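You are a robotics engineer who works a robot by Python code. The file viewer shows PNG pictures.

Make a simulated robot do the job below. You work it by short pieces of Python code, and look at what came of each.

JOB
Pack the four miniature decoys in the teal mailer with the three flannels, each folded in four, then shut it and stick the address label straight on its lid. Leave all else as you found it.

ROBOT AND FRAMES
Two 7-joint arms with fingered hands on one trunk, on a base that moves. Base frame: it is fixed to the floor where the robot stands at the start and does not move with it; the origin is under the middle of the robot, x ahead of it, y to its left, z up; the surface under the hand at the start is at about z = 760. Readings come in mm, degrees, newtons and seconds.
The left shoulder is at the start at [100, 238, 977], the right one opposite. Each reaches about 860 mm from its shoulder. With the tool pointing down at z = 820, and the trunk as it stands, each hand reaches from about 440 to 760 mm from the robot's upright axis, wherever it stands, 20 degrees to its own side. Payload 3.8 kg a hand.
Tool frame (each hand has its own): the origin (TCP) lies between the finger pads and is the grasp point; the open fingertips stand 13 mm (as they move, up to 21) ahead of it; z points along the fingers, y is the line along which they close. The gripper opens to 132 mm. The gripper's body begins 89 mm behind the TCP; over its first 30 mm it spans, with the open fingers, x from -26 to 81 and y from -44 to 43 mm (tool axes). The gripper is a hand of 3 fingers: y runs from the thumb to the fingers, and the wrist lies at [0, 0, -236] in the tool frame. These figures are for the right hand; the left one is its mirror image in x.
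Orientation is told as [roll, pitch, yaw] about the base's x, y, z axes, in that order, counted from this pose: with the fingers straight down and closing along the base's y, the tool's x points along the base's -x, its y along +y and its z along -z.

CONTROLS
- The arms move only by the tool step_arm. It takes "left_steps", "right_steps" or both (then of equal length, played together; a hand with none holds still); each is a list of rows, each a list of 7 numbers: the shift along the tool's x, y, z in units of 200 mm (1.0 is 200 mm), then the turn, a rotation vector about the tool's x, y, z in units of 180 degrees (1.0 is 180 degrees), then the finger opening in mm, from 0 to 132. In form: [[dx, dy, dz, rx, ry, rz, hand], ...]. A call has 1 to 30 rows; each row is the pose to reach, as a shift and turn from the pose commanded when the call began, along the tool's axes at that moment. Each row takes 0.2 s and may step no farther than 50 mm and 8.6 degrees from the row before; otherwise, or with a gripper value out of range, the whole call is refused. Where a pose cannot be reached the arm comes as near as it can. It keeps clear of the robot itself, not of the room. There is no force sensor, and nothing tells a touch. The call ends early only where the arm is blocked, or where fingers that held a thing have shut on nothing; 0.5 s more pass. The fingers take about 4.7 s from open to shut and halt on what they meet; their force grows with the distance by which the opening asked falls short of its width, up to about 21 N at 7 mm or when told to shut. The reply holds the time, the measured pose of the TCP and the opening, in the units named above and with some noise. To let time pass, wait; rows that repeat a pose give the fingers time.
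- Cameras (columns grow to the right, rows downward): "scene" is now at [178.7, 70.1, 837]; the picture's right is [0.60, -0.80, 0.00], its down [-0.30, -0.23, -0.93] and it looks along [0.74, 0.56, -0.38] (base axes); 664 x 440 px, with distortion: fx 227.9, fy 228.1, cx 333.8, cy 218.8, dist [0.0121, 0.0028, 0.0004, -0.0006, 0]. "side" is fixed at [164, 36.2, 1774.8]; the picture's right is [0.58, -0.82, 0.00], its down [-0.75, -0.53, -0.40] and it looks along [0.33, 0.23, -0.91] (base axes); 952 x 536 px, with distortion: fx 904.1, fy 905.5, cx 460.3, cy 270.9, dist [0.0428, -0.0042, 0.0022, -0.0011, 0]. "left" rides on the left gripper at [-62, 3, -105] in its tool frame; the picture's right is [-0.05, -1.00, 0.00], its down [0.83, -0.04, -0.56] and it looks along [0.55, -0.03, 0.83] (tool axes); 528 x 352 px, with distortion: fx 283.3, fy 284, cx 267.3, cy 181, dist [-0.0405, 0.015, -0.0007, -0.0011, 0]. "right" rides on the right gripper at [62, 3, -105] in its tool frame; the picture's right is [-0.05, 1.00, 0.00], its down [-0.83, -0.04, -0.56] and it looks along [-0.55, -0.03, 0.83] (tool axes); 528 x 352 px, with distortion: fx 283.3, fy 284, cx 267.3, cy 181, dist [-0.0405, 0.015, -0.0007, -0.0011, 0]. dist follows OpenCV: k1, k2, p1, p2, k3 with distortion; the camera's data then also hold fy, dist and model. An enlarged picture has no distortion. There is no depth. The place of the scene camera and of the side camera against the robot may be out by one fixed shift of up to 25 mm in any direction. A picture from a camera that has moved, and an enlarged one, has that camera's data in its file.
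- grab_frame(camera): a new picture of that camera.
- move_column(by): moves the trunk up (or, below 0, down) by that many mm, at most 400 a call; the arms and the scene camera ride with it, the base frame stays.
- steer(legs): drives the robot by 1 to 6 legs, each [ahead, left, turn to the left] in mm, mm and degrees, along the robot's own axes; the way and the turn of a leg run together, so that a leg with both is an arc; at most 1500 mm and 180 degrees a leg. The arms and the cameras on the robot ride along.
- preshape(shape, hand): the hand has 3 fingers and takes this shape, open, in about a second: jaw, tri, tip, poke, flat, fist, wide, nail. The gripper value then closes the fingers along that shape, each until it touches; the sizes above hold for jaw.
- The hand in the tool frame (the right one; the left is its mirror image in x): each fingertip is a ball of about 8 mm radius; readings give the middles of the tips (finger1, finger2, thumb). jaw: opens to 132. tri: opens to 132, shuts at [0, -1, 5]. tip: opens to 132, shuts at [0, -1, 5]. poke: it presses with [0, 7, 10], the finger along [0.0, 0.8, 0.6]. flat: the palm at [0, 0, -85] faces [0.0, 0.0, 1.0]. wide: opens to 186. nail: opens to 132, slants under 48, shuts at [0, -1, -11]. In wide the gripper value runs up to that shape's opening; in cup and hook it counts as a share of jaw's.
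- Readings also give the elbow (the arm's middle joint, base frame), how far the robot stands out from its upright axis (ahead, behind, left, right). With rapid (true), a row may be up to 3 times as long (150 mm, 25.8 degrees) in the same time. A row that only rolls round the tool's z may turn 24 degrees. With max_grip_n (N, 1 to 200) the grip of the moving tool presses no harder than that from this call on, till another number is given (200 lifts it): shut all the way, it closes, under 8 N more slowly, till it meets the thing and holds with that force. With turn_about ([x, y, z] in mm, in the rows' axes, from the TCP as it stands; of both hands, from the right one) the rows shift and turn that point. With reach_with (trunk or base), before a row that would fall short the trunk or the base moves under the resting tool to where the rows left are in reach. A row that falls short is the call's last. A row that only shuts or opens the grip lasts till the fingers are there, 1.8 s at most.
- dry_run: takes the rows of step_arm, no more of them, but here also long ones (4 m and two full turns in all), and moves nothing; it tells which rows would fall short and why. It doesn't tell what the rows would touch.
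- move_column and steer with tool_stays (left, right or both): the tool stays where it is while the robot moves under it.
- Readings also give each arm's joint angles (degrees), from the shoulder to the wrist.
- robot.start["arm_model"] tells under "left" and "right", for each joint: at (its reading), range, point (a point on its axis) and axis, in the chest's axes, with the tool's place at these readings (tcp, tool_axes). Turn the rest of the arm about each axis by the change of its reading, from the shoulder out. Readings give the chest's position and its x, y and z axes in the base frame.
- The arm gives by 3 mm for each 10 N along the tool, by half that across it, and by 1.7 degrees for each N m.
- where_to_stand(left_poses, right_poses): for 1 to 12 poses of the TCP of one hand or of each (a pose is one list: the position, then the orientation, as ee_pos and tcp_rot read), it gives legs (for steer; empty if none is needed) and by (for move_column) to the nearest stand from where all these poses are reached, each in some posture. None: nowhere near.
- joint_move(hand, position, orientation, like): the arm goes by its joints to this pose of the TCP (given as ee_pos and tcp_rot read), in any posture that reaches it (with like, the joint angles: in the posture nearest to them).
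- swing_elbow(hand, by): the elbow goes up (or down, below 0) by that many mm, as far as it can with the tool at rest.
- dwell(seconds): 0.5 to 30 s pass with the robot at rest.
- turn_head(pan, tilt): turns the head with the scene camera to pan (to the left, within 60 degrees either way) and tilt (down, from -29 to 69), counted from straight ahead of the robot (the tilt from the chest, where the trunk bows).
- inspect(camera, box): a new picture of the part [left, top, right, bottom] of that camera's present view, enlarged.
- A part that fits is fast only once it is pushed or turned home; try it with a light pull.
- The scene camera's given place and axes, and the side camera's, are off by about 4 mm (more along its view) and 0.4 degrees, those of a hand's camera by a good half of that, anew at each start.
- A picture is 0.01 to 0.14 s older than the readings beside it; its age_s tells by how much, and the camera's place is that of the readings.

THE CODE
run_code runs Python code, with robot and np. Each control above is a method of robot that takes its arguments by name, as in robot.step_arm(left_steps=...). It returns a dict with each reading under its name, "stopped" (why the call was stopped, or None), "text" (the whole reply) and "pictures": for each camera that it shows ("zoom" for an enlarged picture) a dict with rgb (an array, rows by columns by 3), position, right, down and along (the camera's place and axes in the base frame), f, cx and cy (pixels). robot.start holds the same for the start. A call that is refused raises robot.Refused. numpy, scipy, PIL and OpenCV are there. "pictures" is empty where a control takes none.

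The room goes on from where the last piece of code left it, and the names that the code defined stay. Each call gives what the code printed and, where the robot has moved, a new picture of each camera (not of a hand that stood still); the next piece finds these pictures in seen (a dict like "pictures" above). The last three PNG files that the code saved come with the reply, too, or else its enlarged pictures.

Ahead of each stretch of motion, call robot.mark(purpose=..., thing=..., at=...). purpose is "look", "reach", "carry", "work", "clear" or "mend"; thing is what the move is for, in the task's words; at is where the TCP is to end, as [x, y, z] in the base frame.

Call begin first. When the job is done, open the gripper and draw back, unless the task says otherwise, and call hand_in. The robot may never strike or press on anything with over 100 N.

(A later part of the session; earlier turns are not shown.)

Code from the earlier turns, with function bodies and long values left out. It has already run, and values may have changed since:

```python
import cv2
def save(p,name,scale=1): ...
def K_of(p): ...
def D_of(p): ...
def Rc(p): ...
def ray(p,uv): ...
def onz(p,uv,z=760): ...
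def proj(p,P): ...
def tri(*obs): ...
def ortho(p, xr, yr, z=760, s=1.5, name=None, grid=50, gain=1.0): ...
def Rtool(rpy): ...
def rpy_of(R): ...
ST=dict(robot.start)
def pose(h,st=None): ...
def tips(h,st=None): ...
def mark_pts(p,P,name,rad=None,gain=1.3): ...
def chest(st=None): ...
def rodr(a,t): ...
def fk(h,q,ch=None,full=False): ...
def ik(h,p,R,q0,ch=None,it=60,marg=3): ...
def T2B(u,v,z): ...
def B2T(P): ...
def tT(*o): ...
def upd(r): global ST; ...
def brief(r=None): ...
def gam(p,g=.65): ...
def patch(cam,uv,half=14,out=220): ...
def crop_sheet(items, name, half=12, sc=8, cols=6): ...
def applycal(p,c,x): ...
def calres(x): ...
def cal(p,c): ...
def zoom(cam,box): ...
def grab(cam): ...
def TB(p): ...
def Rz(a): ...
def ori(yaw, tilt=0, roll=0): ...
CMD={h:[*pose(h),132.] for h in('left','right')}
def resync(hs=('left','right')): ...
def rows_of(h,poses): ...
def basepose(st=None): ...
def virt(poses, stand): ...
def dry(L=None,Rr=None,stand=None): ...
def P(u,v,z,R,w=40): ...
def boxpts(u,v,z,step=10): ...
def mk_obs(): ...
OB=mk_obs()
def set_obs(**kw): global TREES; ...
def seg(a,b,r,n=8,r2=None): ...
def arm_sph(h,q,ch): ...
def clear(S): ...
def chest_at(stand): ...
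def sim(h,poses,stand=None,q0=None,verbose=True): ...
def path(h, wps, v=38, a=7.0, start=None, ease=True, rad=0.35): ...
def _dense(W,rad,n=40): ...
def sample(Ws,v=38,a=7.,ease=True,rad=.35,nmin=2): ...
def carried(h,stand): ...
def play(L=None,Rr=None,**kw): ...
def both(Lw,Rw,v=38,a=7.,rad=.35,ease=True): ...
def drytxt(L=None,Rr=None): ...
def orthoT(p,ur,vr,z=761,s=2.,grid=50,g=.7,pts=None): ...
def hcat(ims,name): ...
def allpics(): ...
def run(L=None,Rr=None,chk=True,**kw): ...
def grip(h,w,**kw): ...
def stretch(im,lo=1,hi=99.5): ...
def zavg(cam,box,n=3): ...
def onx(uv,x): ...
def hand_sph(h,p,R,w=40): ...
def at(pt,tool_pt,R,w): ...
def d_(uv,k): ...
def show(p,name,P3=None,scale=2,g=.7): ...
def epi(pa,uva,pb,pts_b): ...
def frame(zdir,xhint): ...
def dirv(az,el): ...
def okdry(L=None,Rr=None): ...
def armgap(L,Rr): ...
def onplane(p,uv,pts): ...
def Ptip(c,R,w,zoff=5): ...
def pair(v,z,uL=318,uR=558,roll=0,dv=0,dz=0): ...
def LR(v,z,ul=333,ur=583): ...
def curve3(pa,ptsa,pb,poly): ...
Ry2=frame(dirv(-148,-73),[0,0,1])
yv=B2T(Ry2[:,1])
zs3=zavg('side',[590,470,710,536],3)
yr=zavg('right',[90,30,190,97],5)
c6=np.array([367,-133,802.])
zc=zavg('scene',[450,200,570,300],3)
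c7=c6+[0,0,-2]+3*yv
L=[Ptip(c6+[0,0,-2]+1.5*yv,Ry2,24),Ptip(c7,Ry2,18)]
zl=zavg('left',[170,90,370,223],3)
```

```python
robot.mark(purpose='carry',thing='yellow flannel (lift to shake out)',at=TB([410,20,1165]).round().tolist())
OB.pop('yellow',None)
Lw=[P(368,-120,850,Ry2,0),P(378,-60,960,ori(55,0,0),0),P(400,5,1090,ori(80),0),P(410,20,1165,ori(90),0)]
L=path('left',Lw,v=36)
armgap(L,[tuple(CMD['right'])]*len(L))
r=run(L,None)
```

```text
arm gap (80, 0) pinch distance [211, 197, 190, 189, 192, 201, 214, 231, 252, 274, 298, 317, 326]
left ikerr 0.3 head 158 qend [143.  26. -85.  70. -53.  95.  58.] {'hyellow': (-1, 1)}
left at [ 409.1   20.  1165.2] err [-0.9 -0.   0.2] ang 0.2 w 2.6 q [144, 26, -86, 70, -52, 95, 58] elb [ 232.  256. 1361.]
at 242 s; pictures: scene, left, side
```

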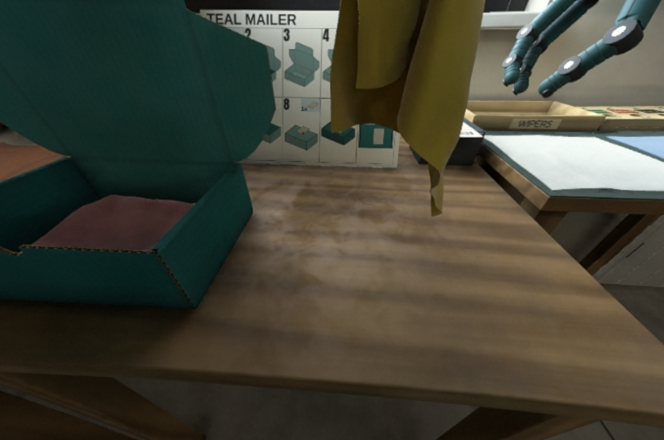

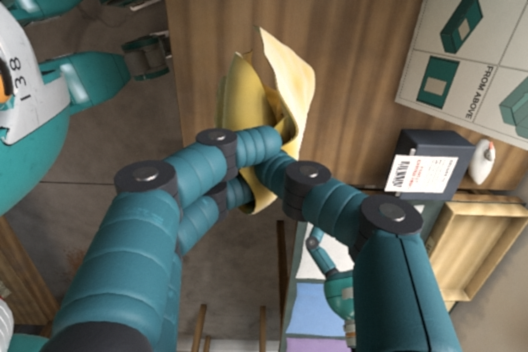

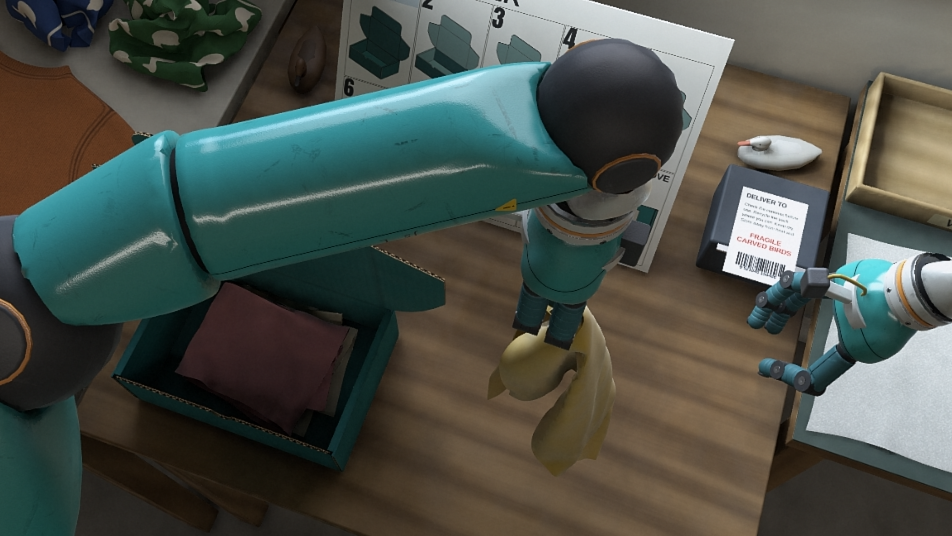

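```python
zc=zavg('scene',[290,0,520,230],5);zs=zavg('side',[450,290,660,490],4);zl=zavg('left',[190,10,350,220],4)
hcat([cv2.resize(np.array(gam(zc,.5)),None,fx=2,fy=2,interpolation=cv2.INTER_CUBIC)],'a.png');hcat([cv2.resize(np.array(gam(zs,.6)),None,fx=1.5,fy=1.5,interpolation=cv2.INTER_CUBIC)],'b.png');hcat([cv2.resize(np.array(gam(zl,.9)),None,fx=2,fy=2,interpolation=cv2.INTER_CUBIC)],'c.png')
```

```text
at 246 s; pictures: a.png, b.png, c.png
```

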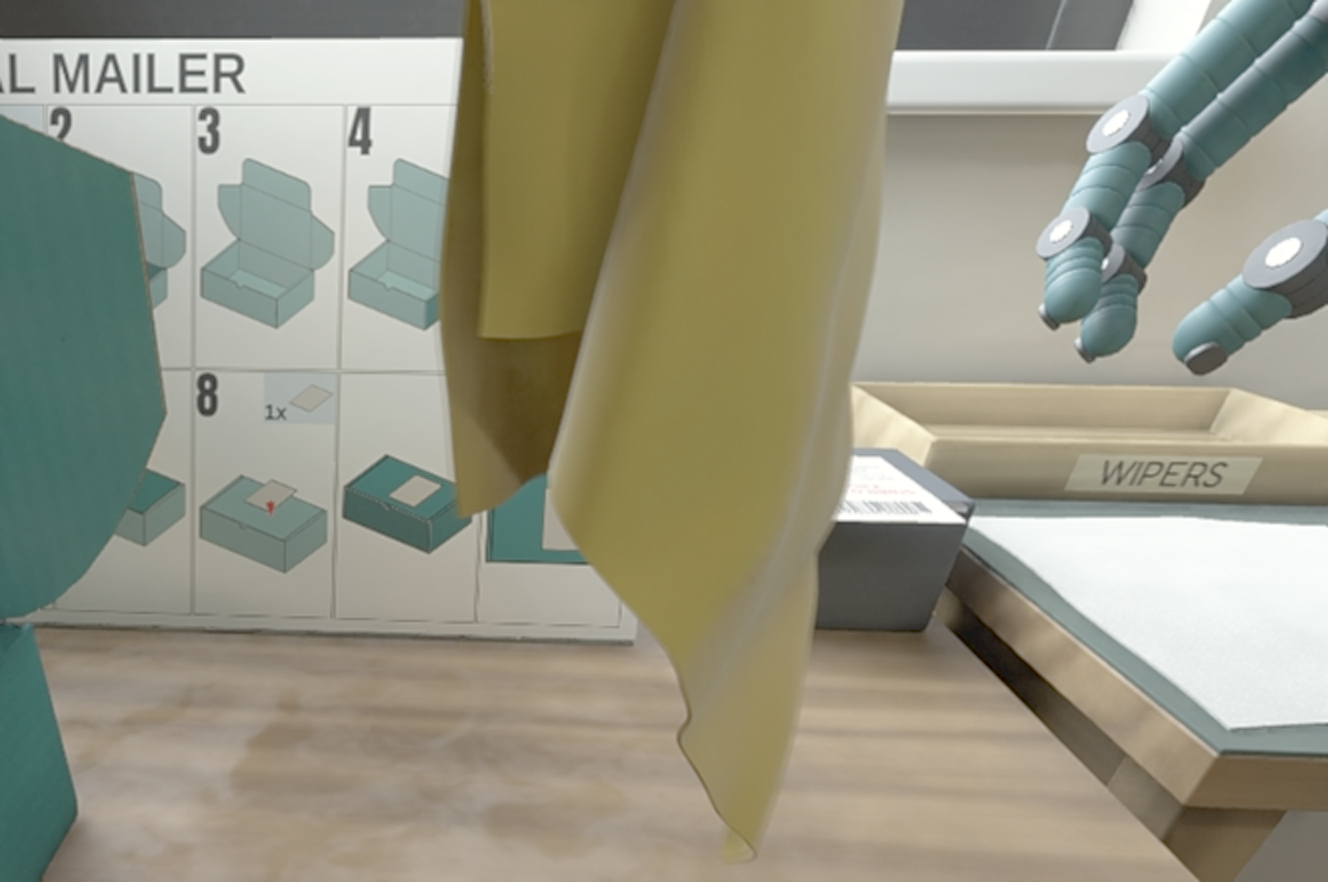

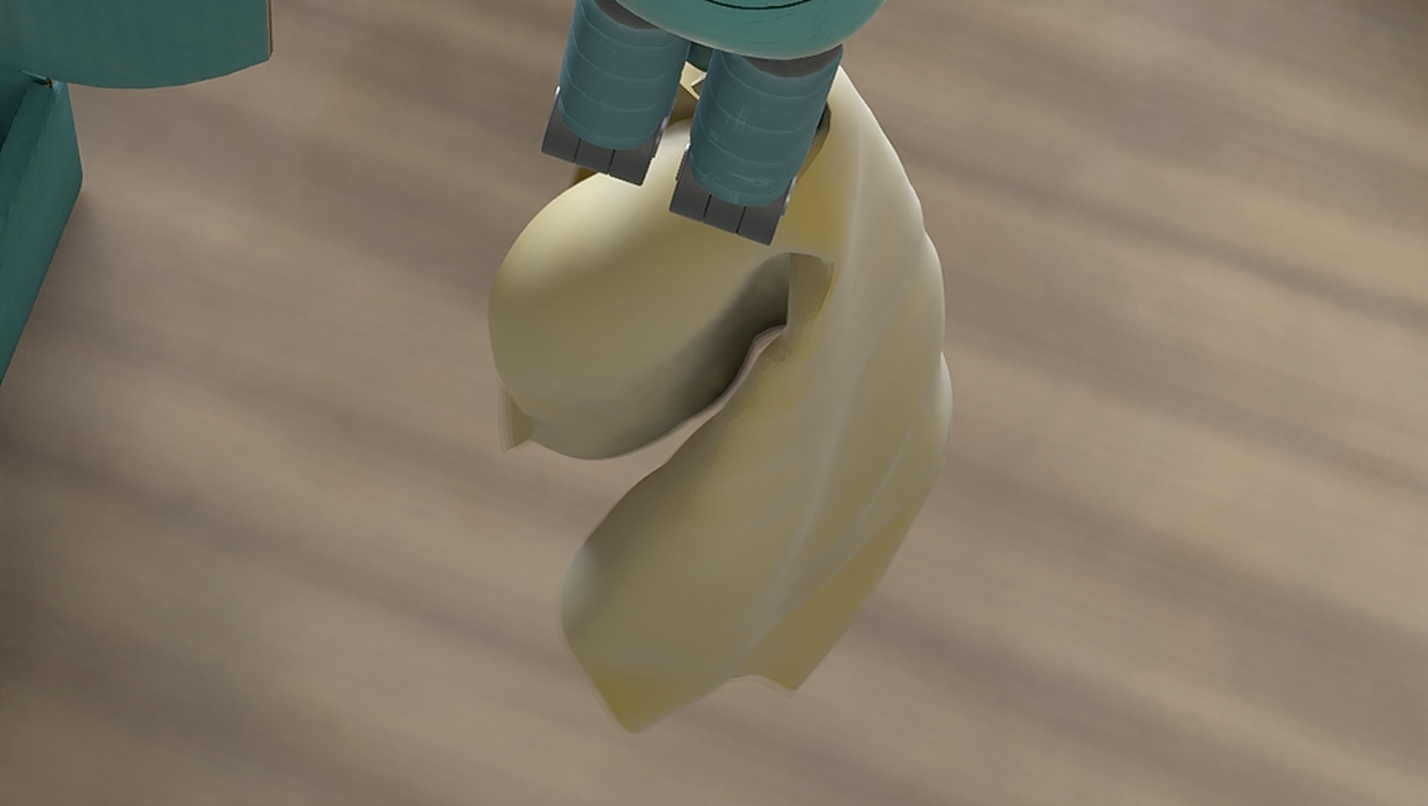

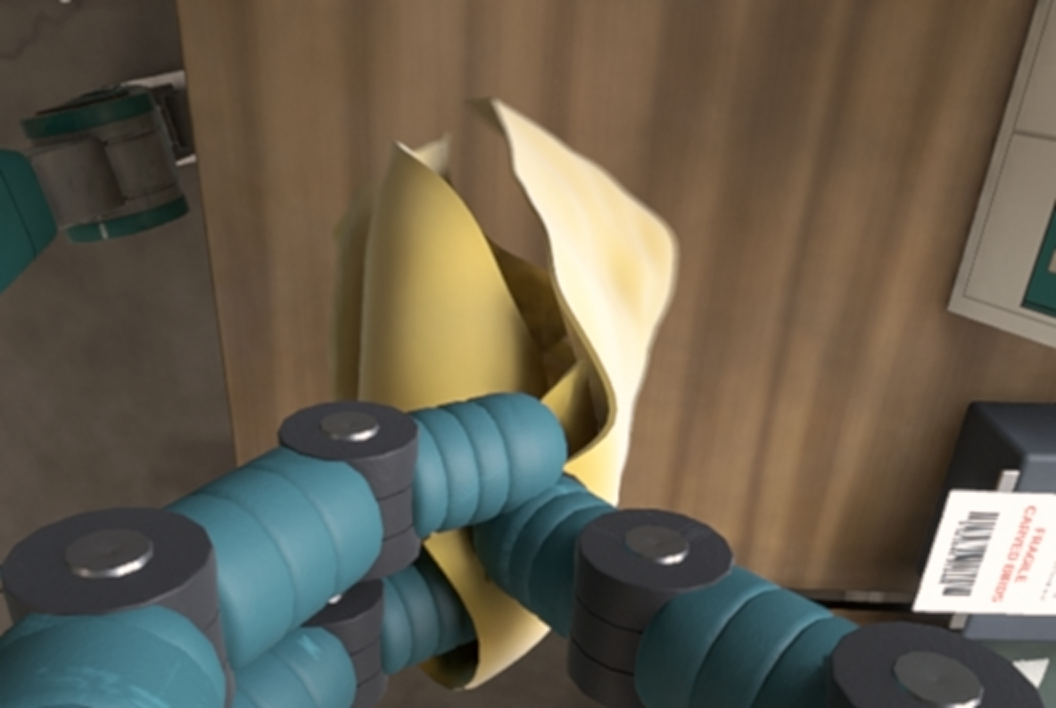

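```python
zc=zavg('scene',[290,0,520,230],3);zs=zavg('side',[450,290,660,490],3);zl=zavg('left',[190,10,350,220],3)
print(ST['t'])
print('E1',tT((zc,(240,168)),(zl,(225,67)),(zs,(505/1.5,447/1.5))),tT((zc,(240,168)),(zl,(199,71))))
print('E2',tT((zc,(230,258)),(zl,(236,50))),tT((zc,(230,258)),(zl,(246,49))))
print('low',tT((zc,(370,430)),(zs,(795/1.5,690/1.5))))
hcat([gam(zc,.5),gam(zl,.9)],'a.png')
p,R=pose('left')
for z in (1150,1140,1130): print(z,B2T(onz(zl,(292,180),z)).round(0))
```

```text
242.0
E1 (array([388.,  41., 952.]), [1.8, 5.0, 3.8]) (array([371.,  37., 954.]), [4.6, 4.6])
E2 (array([392.,  42., 914.]), [1.5, 1.5]) (array([399.,  43., 912.]), [1.2, 1.2])
low (array([391., -41., 820.]), [0.3, 0.3])
1150 [ 417.   39. 1150.]
1140 [ 418.   35. 1140.]
1130 [ 419.   31. 1130.]
at 247 s; pictures: a.png
```

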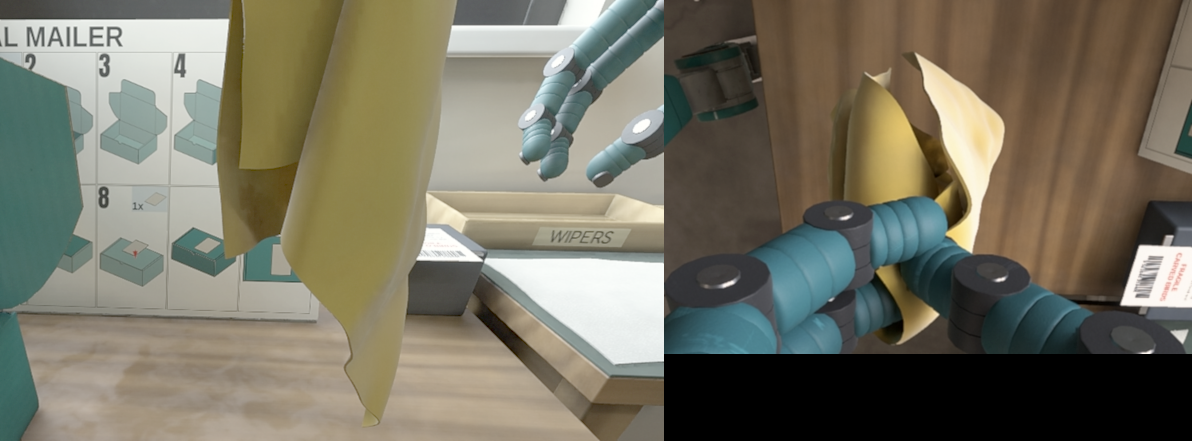

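```python
robot.mark(purpose='reach',thing='yellow flannel (second corner)',at=TB([420,-10,920]).round().tolist())
n=14
s=(1-np.cos(np.linspace(0,np.pi,n+1)[1:]))/2
yaws=90-195*s
print(np.abs(np.diff(np.r_[90,yaws])).max())
L=[P(410,20,1165,ori(y),0) for y in yaws]
Rg=frame(dirv(128,-24),[0,0,1])
Rr=path('right',[Ptip([478,-85,945],Rg,24)],v=14,a=5)
print(len(Rr))
Rr=Rr+[Rr[-1]]*(n-len(Rr))
armgap(L,Rr);sim('left',L);sim('right',Rr);print(dry(L,Rr)['text'][:200])
```

```text
21.69579106074066
11
arm gap (187, 13) pinch distance [321, 313, 305, 297, 289, 282, 275, 268, 261, 256, 254, 254, 254, 254]
left ikerr 0.2 head 291 qend [ 130.   22.  -61.   70.  -72.  109. -129.] {}
right ikerr 0.3 head 375 qend [ 59.  68. -41.  77. 143. -91.  -5.] {}
left hand would fall short: row 12, 13, 14 (row 12: joint 1, 7 at its end (1 is at the shoulder); short by 2.0 mm and 31.0 degrees; another posture of the arm reaches the last pose; with reach_with th
at 247 s; pictures: scene, side
```

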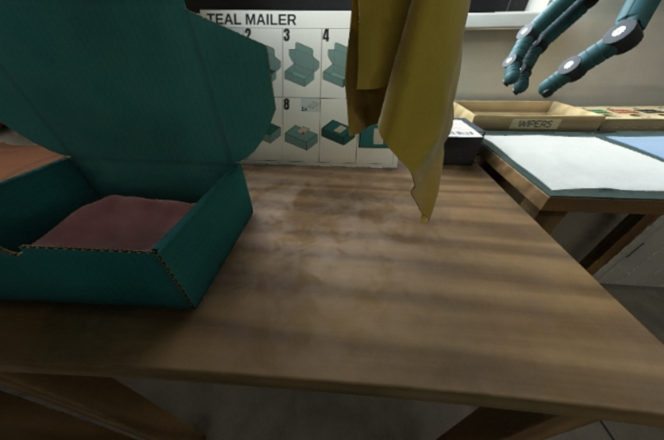

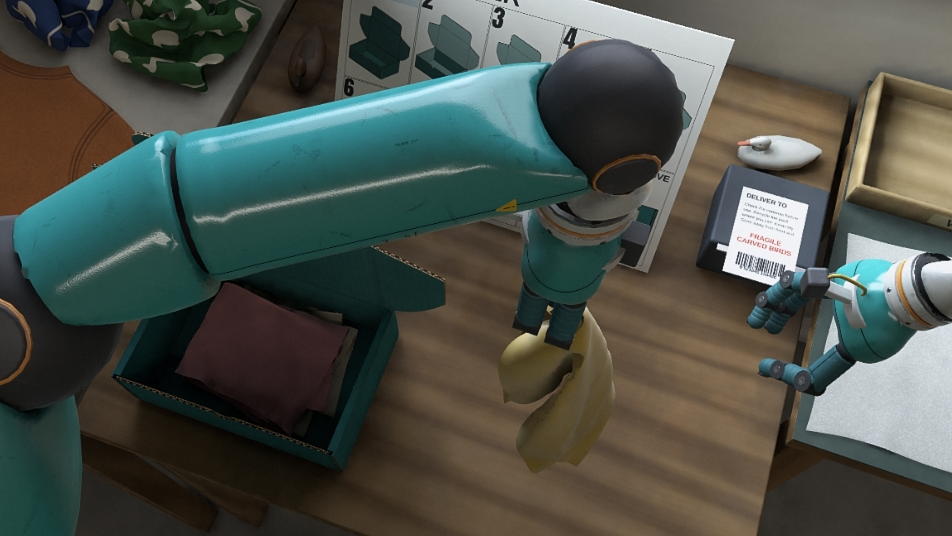

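```python
zc=zavg('scene',[290,0,520,230],3);zs=zavg('side',[450,290,660,490],3);zl=zavg('left',[190,10,350,220],3)
hcat([cv2.resize(np.array(gam(zc,.5)),None,fx=2,fy=2,interpolation=cv2.INTER_CUBIC)],'a.png');hcat([cv2.resize(np.array(gam(zl,.9)),None,fx=2,fy=2,interpolation=cv2.INTER_CUBIC)],'c.png')
```

```text
at 247 s; pictures: a.png, c.png
```

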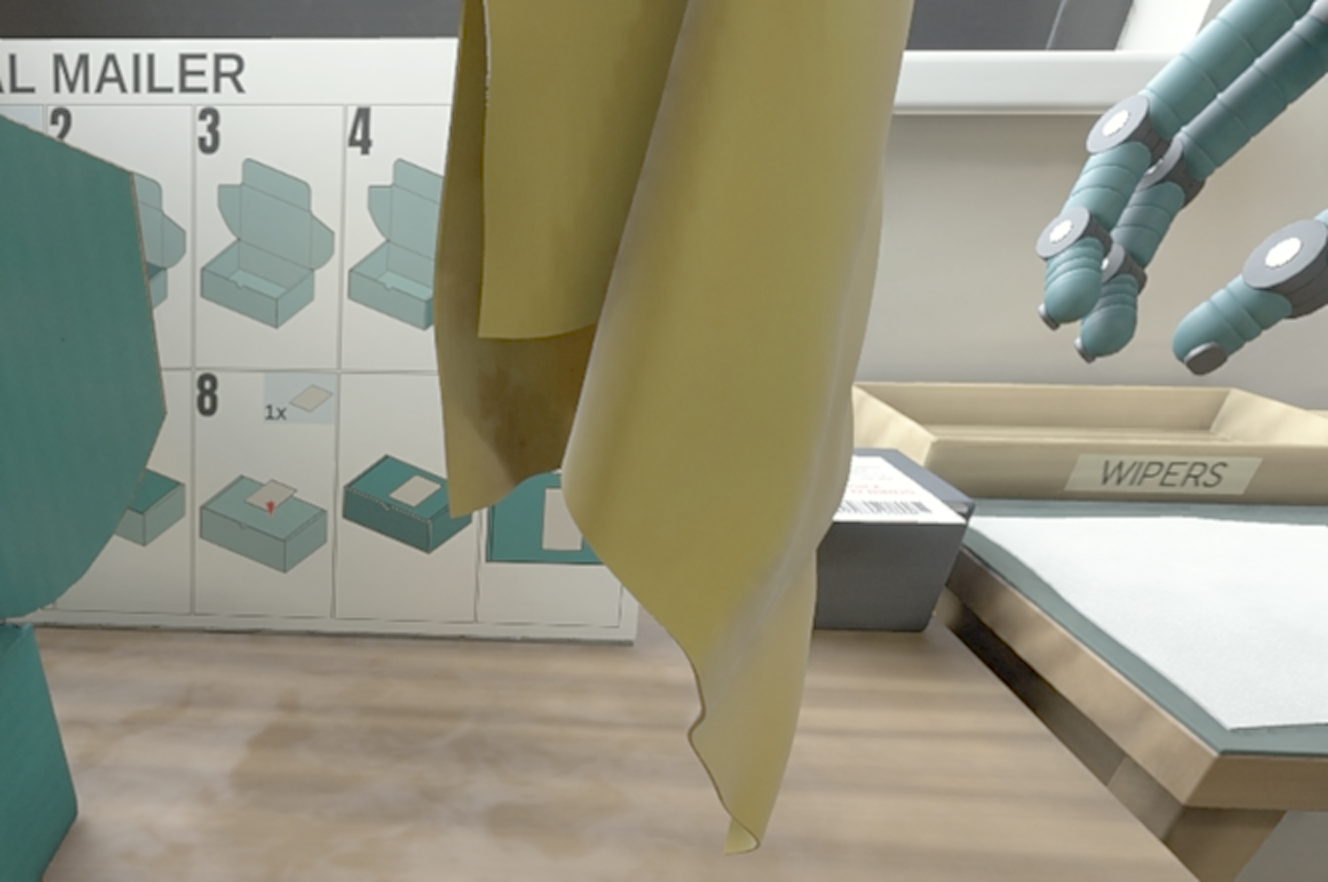

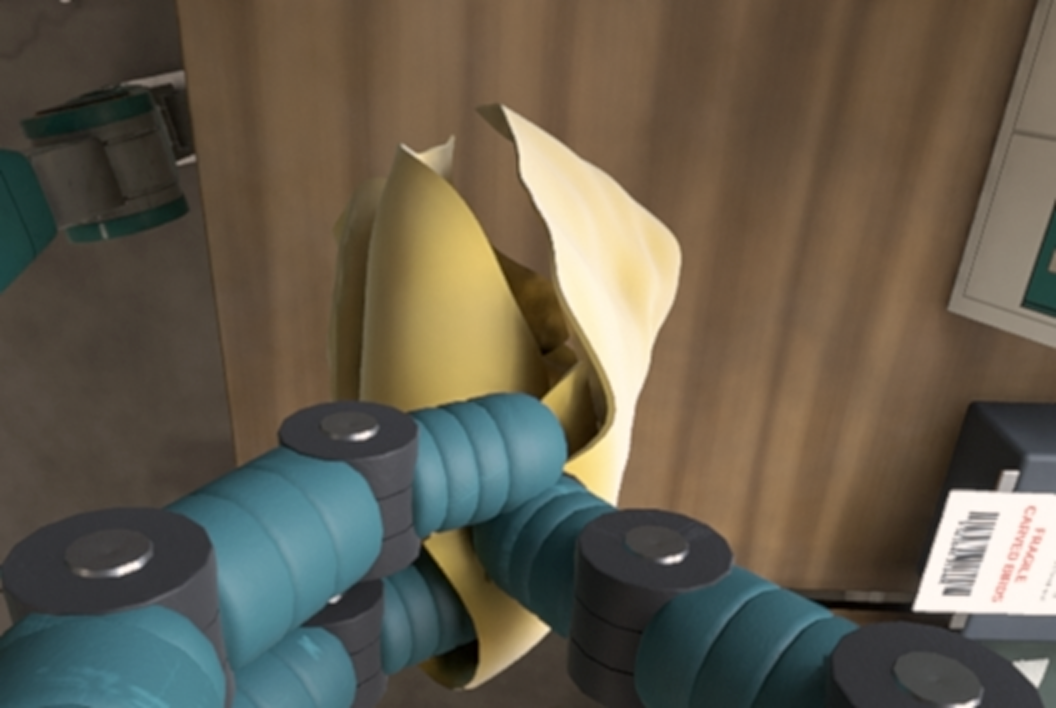

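```python
n=15
s=(1-np.cos(np.linspace(0,np.pi,n+1)[1:]))/2
yaws=90-178*s
L=[P(410,20,1165,ori(y),0) for y in yaws]
for az in (130,138,146):
    Rg=frame(dirv(az,-24),[0,0,1])
    E=np.array([425,-7,925.])
    pre=E-75*B2T(Rg[:,2])
    Rr=path('right',[Ptip(pre,Rg,24)],v=14,a=5)
    print(az,len(Rr),pre.round())
    sim('right',Rr+[Ptip(E+15*B2T(Rg[:,2]),Rg,24)])
print(dry(L,None)['text'][:200])
```

```text
130 11 [469. -59. 956.]
right ikerr 0.3 head 303 qend [ 57.  63. -44.  92. 137. -77.   3.] {}
138 12 [476. -53. 956.]
right ikerr 0.3 head 304 qend [ 61.  58. -45.  86. 136. -86.  -0.] {}
146 13 [482. -45. 956.]
right ikerr 0.3 head 306 qend [ 65.  54. -47.  79. 135. -95.  -4.] {}
every row is in reach
left fingertips at the last pose, as now bent (base frame): [[396.0, 114.0, 1163.0], [395.0, 139.0, 1161.0], [388.0, 124.0, 1165.0]]
at 247 s; pictures: scene, side
```

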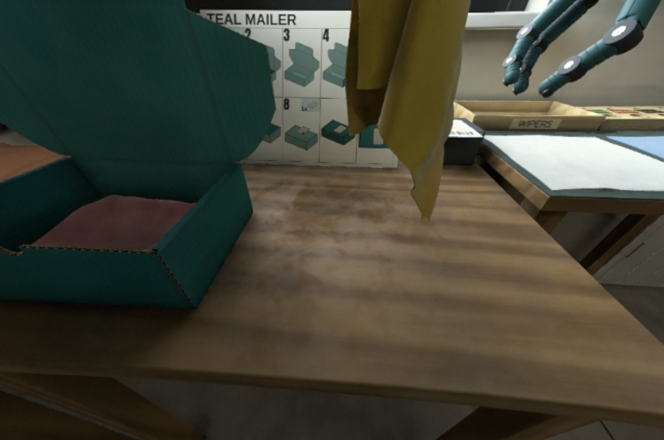

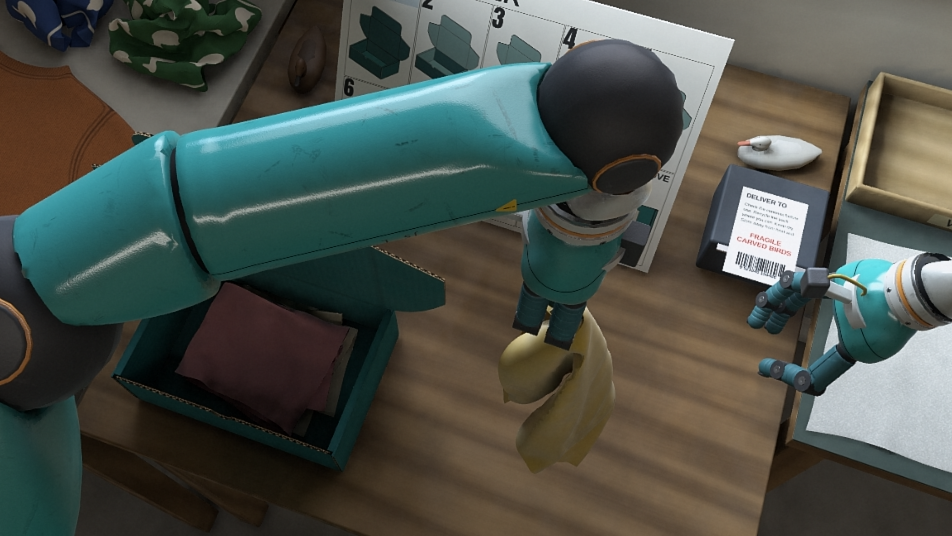

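```python
Rg=frame(dirv(142,-24),[0,0,1])
pre=E-80*B2T(Rg[:,2])
Rr=path('right',[Ptip(pre,Rg,24)],v=14,a=4.2)
print(len(Rr),len(L))
if len(Rr)>len(L): L=L+[L[-1]]*(len(Rr)-len(L))
armgap(L,Rr+[Rr[-1]]*(len(L)-len(Rr)))
r=run(L,Rr)
import time
time.sleep(2.5)
zc=zavg('scene',[290,0,520,230],2);zl=zavg('left',[190,10,350,220],2);pr=grab('right');ps=grab('side')
show(pr,'a.png',scale=2);hcat([gam(zc,.5),gam(zl,.9)],'b.png')
```

```text
14 15
arm gap (162, 14) pinch distance [321, 313, 304, 296, 288, 281, 273, 266, 258, 251, 245, 238, 234, 232, 232]
left ikerr 0.3 head 291 qend [ 130.   22.  -63.   70.  -71.  108. -113.] {}
right ikerr 0.2 head 370 qend [  70.   57.  -45.   64.  138. -106.   -7.] {}
left at [ 409.6   20.  1164.9] err [-0.4 -0.  -0.1] ang 0.2 w 2.6 q [134, 24, -70, 70, -66, 104, -115] elb [ 258.  263. 1319.]
right at [486.8 -55.1 959.8] err [ 0.6 -0.3  0.2] ang 0.3 w 22.7 q [71, 56, -46, 63, 138, -106, -8] elb [ 397. -332. 1067.]
at 252 s; pictures: scene, right, left, side, a.png, b.png
```

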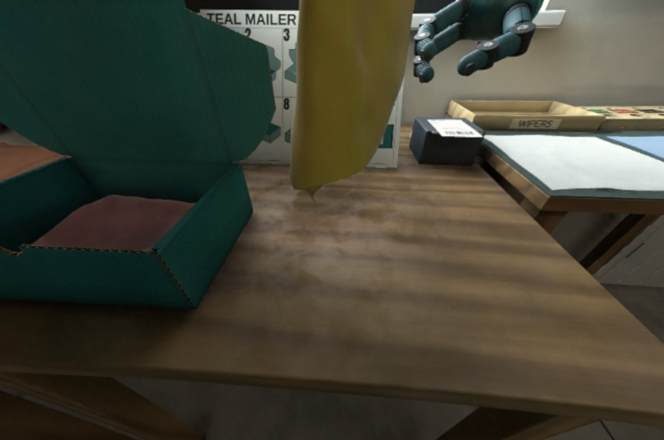

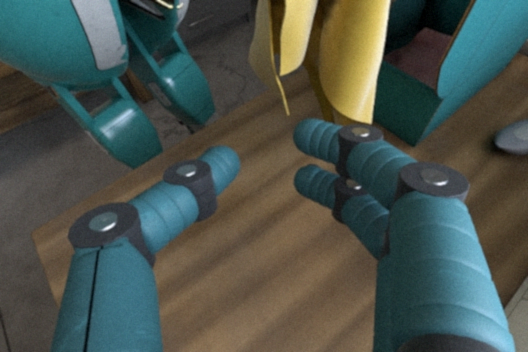

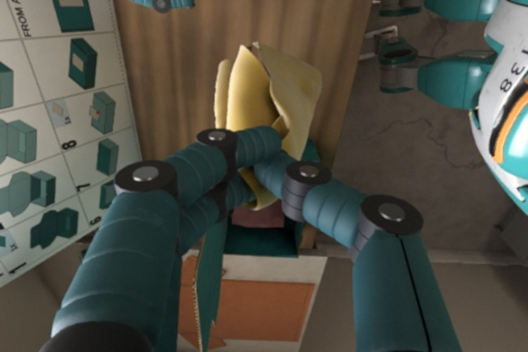

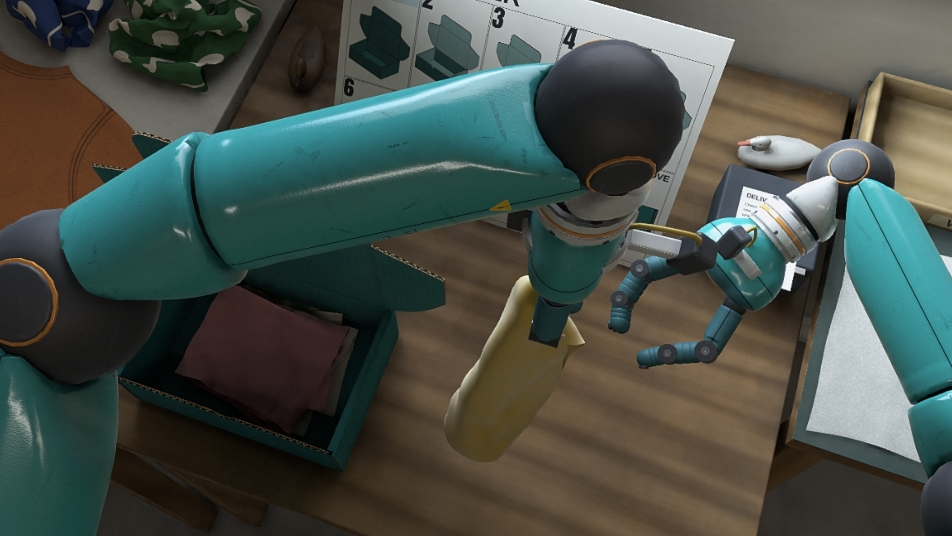

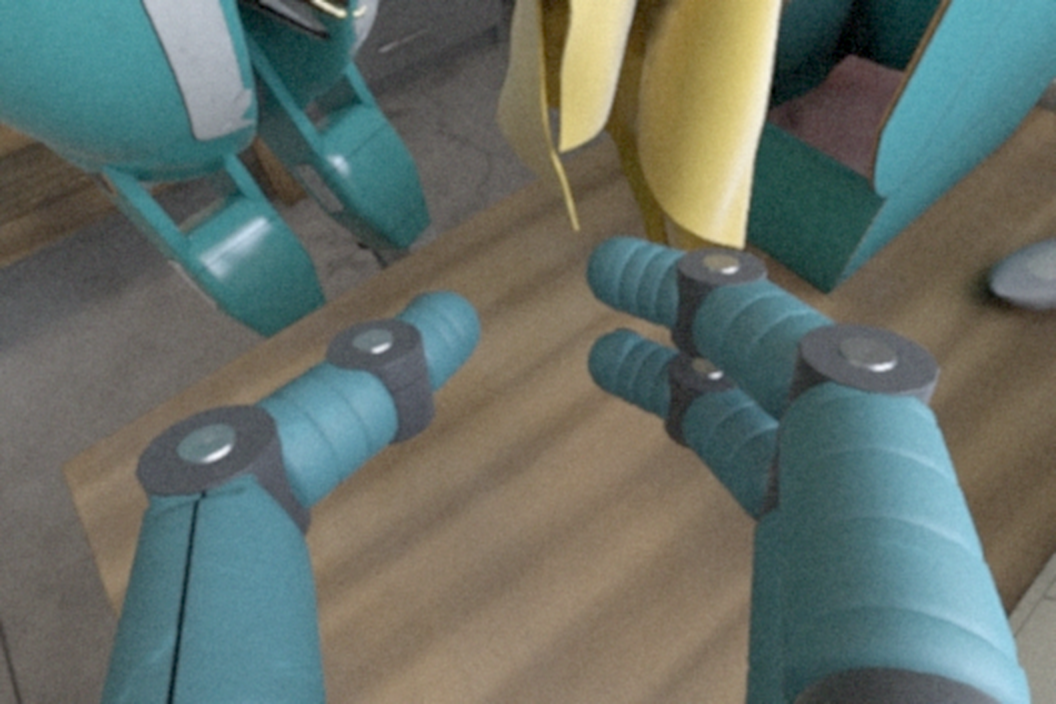

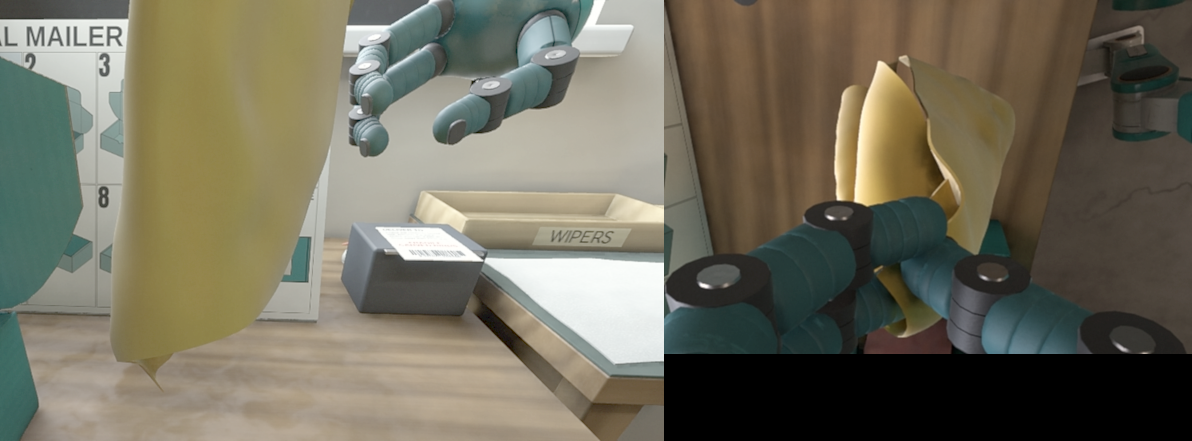

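```python
zr=zavg('right',[220,0,400,135],4);zl=zavg('left',[215,25,335,120],4);zs=zavg('side',[500,290,640,400],3)
hcat([cv2.resize(np.array(gam(zr,.9)),None,fx=2,fy=2,interpolation=cv2.INTER_CUBIC)],'a.png');hcat([cv2.resize(np.array(gam(zl,.7)),None,fx=2,fy=2,interpolation=cv2.INTER_CUBIC)],'b.png');hcat([gam(zs,.6)],'c.png')
```

```text
at 252 s; pictures: a.png, b.png, c.png
```

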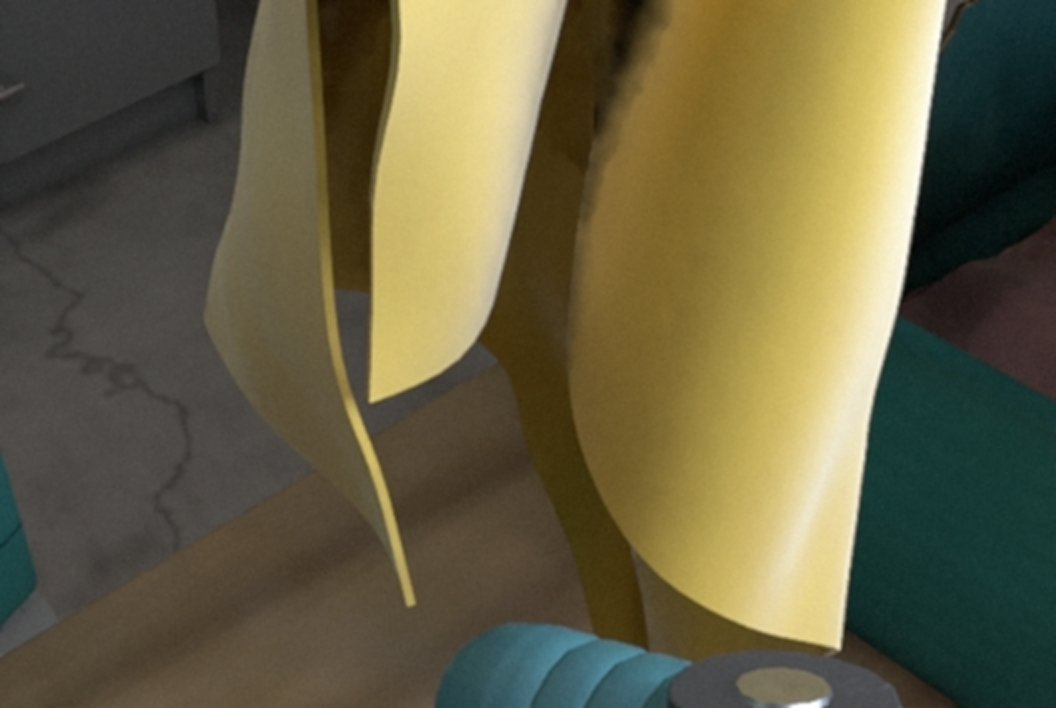

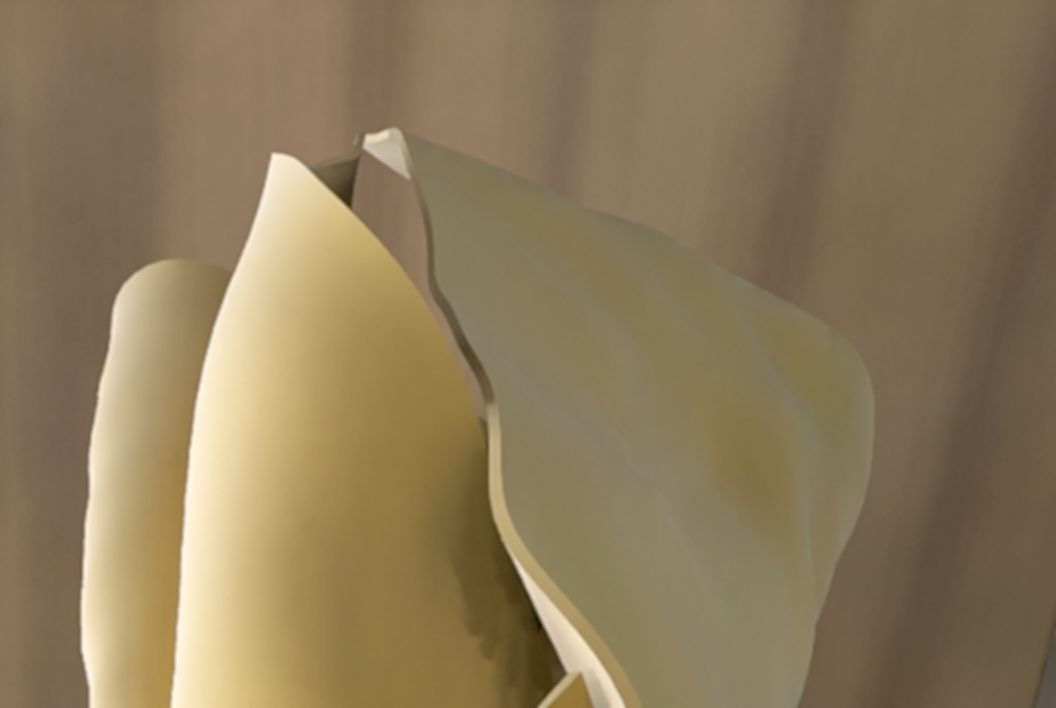

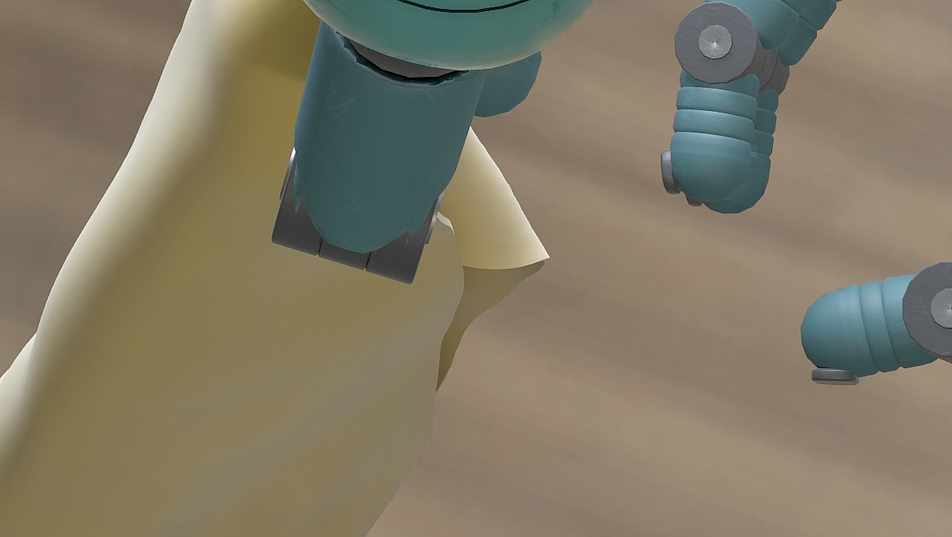

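```python
p,R=pose('right')
def curve3z(pa,ptsa,pb,poly,z0,z1):
    poly=np.array(poly,float); out=[]
    dense=np.vstack([np.linspace(poly[i],poly[i+1],60) for i in range(len(poly)-1)])
    for uv in ptsa:
        X=np.array([onz(pa,uv,z) for z in np.arange(z0,z1,.5)]); q=proj(pb,X)
        d=np.linalg.norm(q[:,None]-dense[None],axis=2).min(1); i=d.argmin(); out.append((B2T(X[i]).round(1).tolist(),float(round(d[i],1))))
    return out
print('E2',tT((zr,(206,302)),(zl,(182,69))))
print('E1',tT((zr,(186,201)),(zl,(178,70))))
print('E2 long edge',curve3z(zr,[(195,260),(178,210),(165,150),(160,80)],zl,[(182,69),(197,64),(206,88),(215,120),(217,142),(235,178),(246,200)],880,1020))
print('E2 short edge',curve3z(zr,[(190,268),(155,233),(120,195),(103,160)],zl,[(185,70),(205,66),(280,98),(330,116),(420,168),(436,195)],860,960))
print('fold right',curve3z(zr,[(420,325),(360,305),(310,270)],zl,[(42,320),(58,150),(82,130),(115,134)],860,980))
for z in (905,915,925): print(z,B2T(onz(zr,(206,302),z)).round(1),B2T(onz(zl,(182,69),z)).round(1))
```

```text
E2 (array([430.,   8., 906.]), [2.0, 2.0])
E1 (array([429.,   2., 944.]), [1.2, 1.2])
E2 long edge [([418.2, 16.1, 910.0], 0.3), ([419.5, 8.7, 932.5], 0.6), ([419.4, 4.9, 952.0], 0.3), ([417.8, 5.4, 968.5], 0.6)]
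E2 short edge [([428.2, 5.5, 920.0], 5.5), ([415.8, 3.4, 925.5], 0.1), ([387.9, 11.9, 918.0], 0.2), ([375.9, 14.9, 922.5], 0.2)]
fold right [([472.2, 59.8, 894.5], 1.1), ([466.7, 32.9, 916.5], 0.0), ([455.5, 23.3, 927.0], 0.4)]
905 [429.8  10.5 905. ] [428.6   6.3 905. ]
915 [437.3   3.6 915. ] [428.2   4.9 915. ]
925 [444.7  -3.2 925. ] [427.9   3.4 925. ]
at 252 s; pictures: none, as the robot has not moved
```

```python
Rg2=frame(dirv(135,-17),[0,0,1])
ce=np.array([417,10,921.])
d=dirv(140,0); d=B2T(d)
Rr=path('right',[Ptip(ce-45*d+[0,0,3],Rg2,20),Ptip(ce,Rg2,20)],v=13,a=4)
robot.mark(purpose='reach',thing='yellow flannel (second corner)',at=TB(ce).round().tolist())
r=run(None,Rr)
time.sleep(1.5)
zr=zavg('right',[170,40,370,200],3);zl=zavg('left',[200,10,350,120],3)
hcat([cv2.resize(np.array(gam(zr,.9)),None,fx=2,fy=2,interpolation=cv2.INTER_CUBIC)],'a.png');hcat([cv2.resize(np.array(gam(zl,.7)),None,fx=2,fy=2,interpolation=cv2.INTER_CUBIC)],'b.png')
```

```text
right ikerr 0.3 head 304 qend [ 58.  57. -44.  83. 141. -85.  -2.] {}
right at [420.4   6.1 923.1] err [ 0.  -0.5  0.6] ang 0.2 w 21.1 q [59, 56, -44, 83, 141, -85, -2] elb [ 366. -359. 1022.]
at 256 s; pictures: scene, right, side, a.png, b.png
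```

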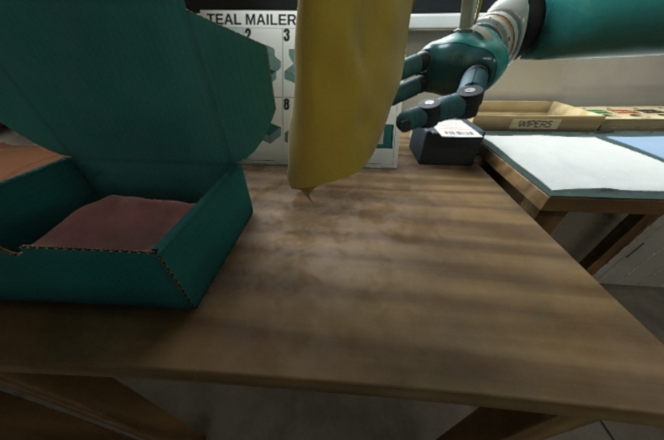

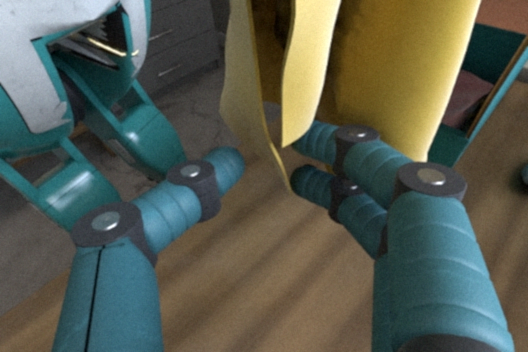

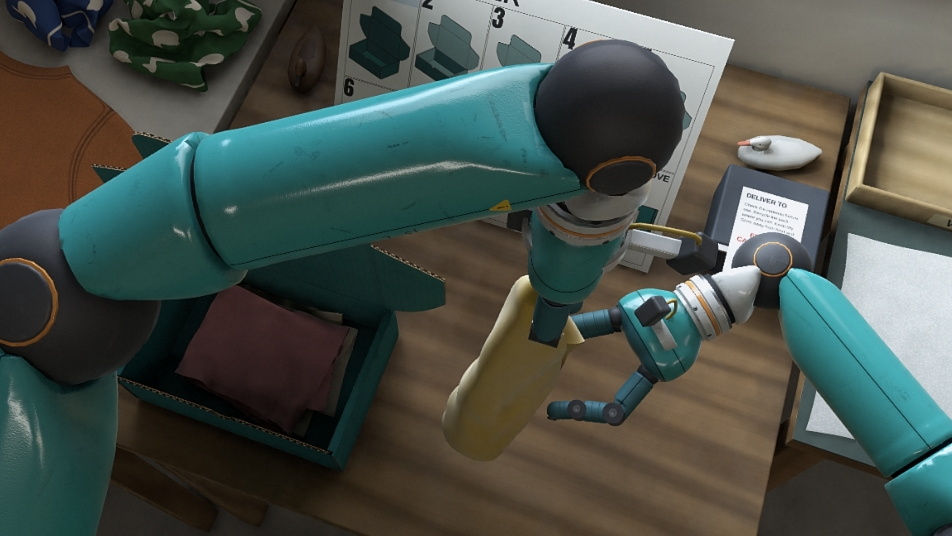

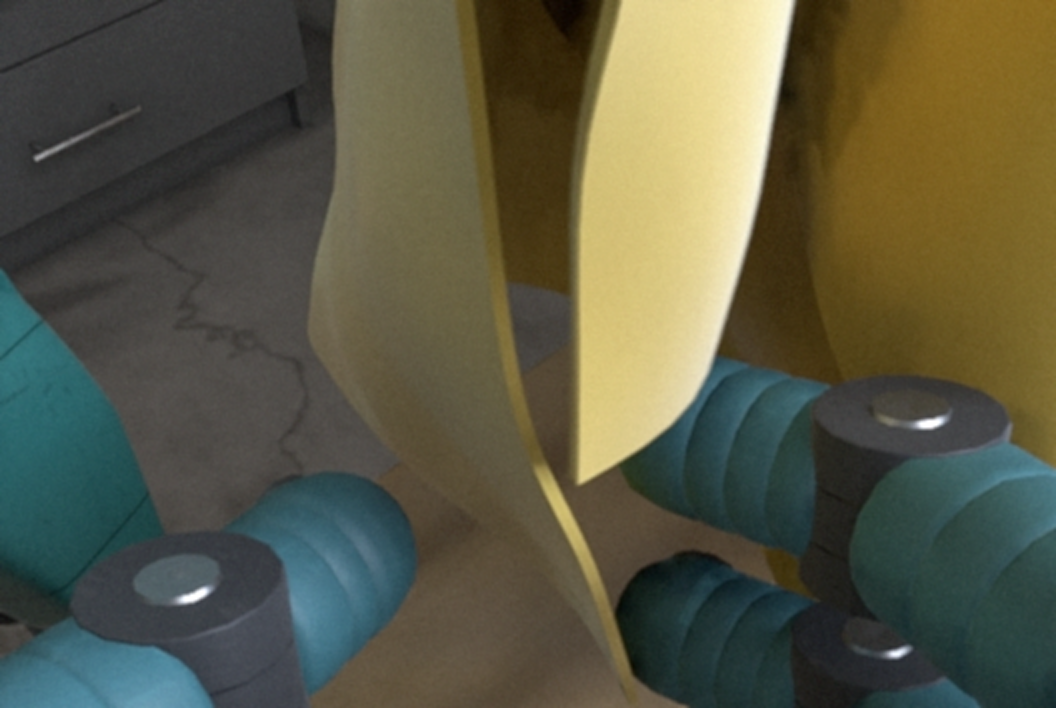

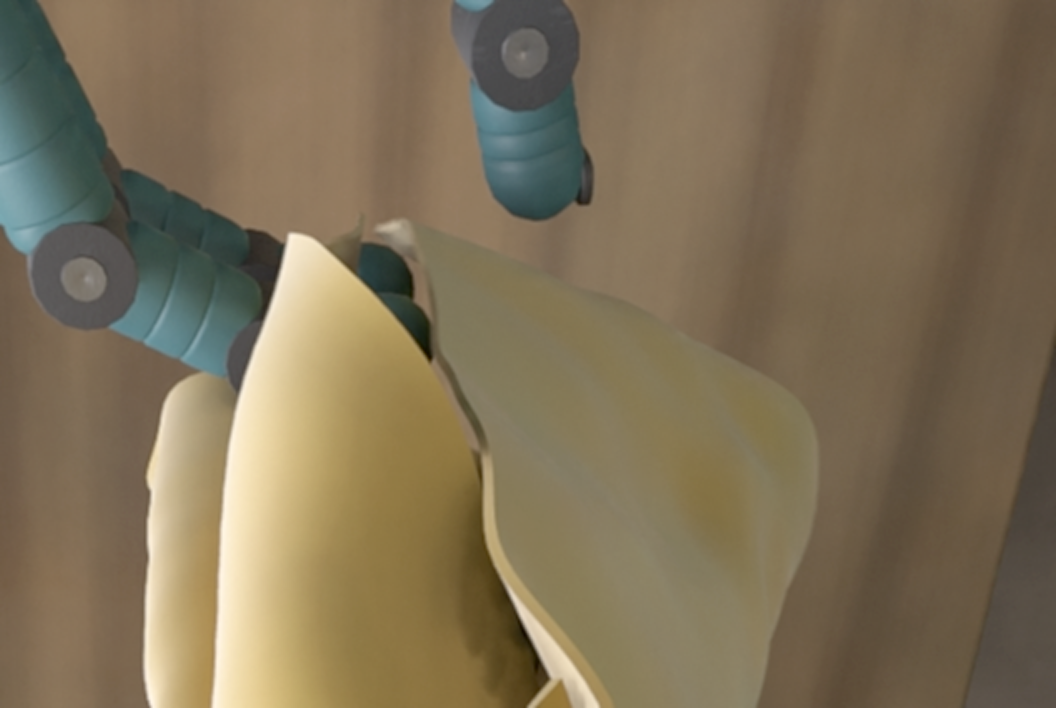

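```python
p,R=pose('right')
X,e=tri((zr,(315,349)),(zl,(190,114)));print(B2T(X).round(1),e,(R.T@(X-p)).round(1))
for q,e in curve3z(zr,[(285,300),(260,268),(215,240),(170,190)],zl,[(190,114),(205,110),(290,145),(340,166),(395,195),(408,220)],860,960): print(q,e,(R.T@(TB(q)-p)).round(1))
ce2=ce+7*d
Rr=[Ptip(ce+3.5*d,Rg2,20),Ptip(ce2,Rg2,20)]
play(None,Rr)
grip('right',0)
zr=zavg('right',[170,40,370,200],2);zl=zavg('left',[200,10,350,120],2)
hcat([gam(zr,.9),gam(zl,.7)],'a.png')
```

```text
[431.2  10.1 904.3] [2.3, 2.3] [-19.4  10.5   0.8]
[429.4, 6.0, 923.5] 2.2 [-1.5  6.3 -6.3]
[425.9, 3.3, 932.0] 0.3 [ 6.8  1.9 -8.2]
[407.3, 8.3, 923.5] 0.5 [ 3.5 -7.7 10.3]
[383.6, 15.4, 919.5] 0.3 [  6.  -19.3  32.3]
right at [416.3  12.4 922.3] err [-0.1  0.  -0.2] ang 0.3 w 21.1 q [58, 56, -44, 84, 141, -84, -2] elb [ 366. -357. 1020.]
right grip 0.0 [[12.3, 5.5, 6.3], [-12.3, 2.0, 5.9], [-0.4, -5.9, 4.1]] err [ 0.1 -0.2 -0.2] t 258.6 None
at 259 s; pictures: scene, right, side, a.png
```

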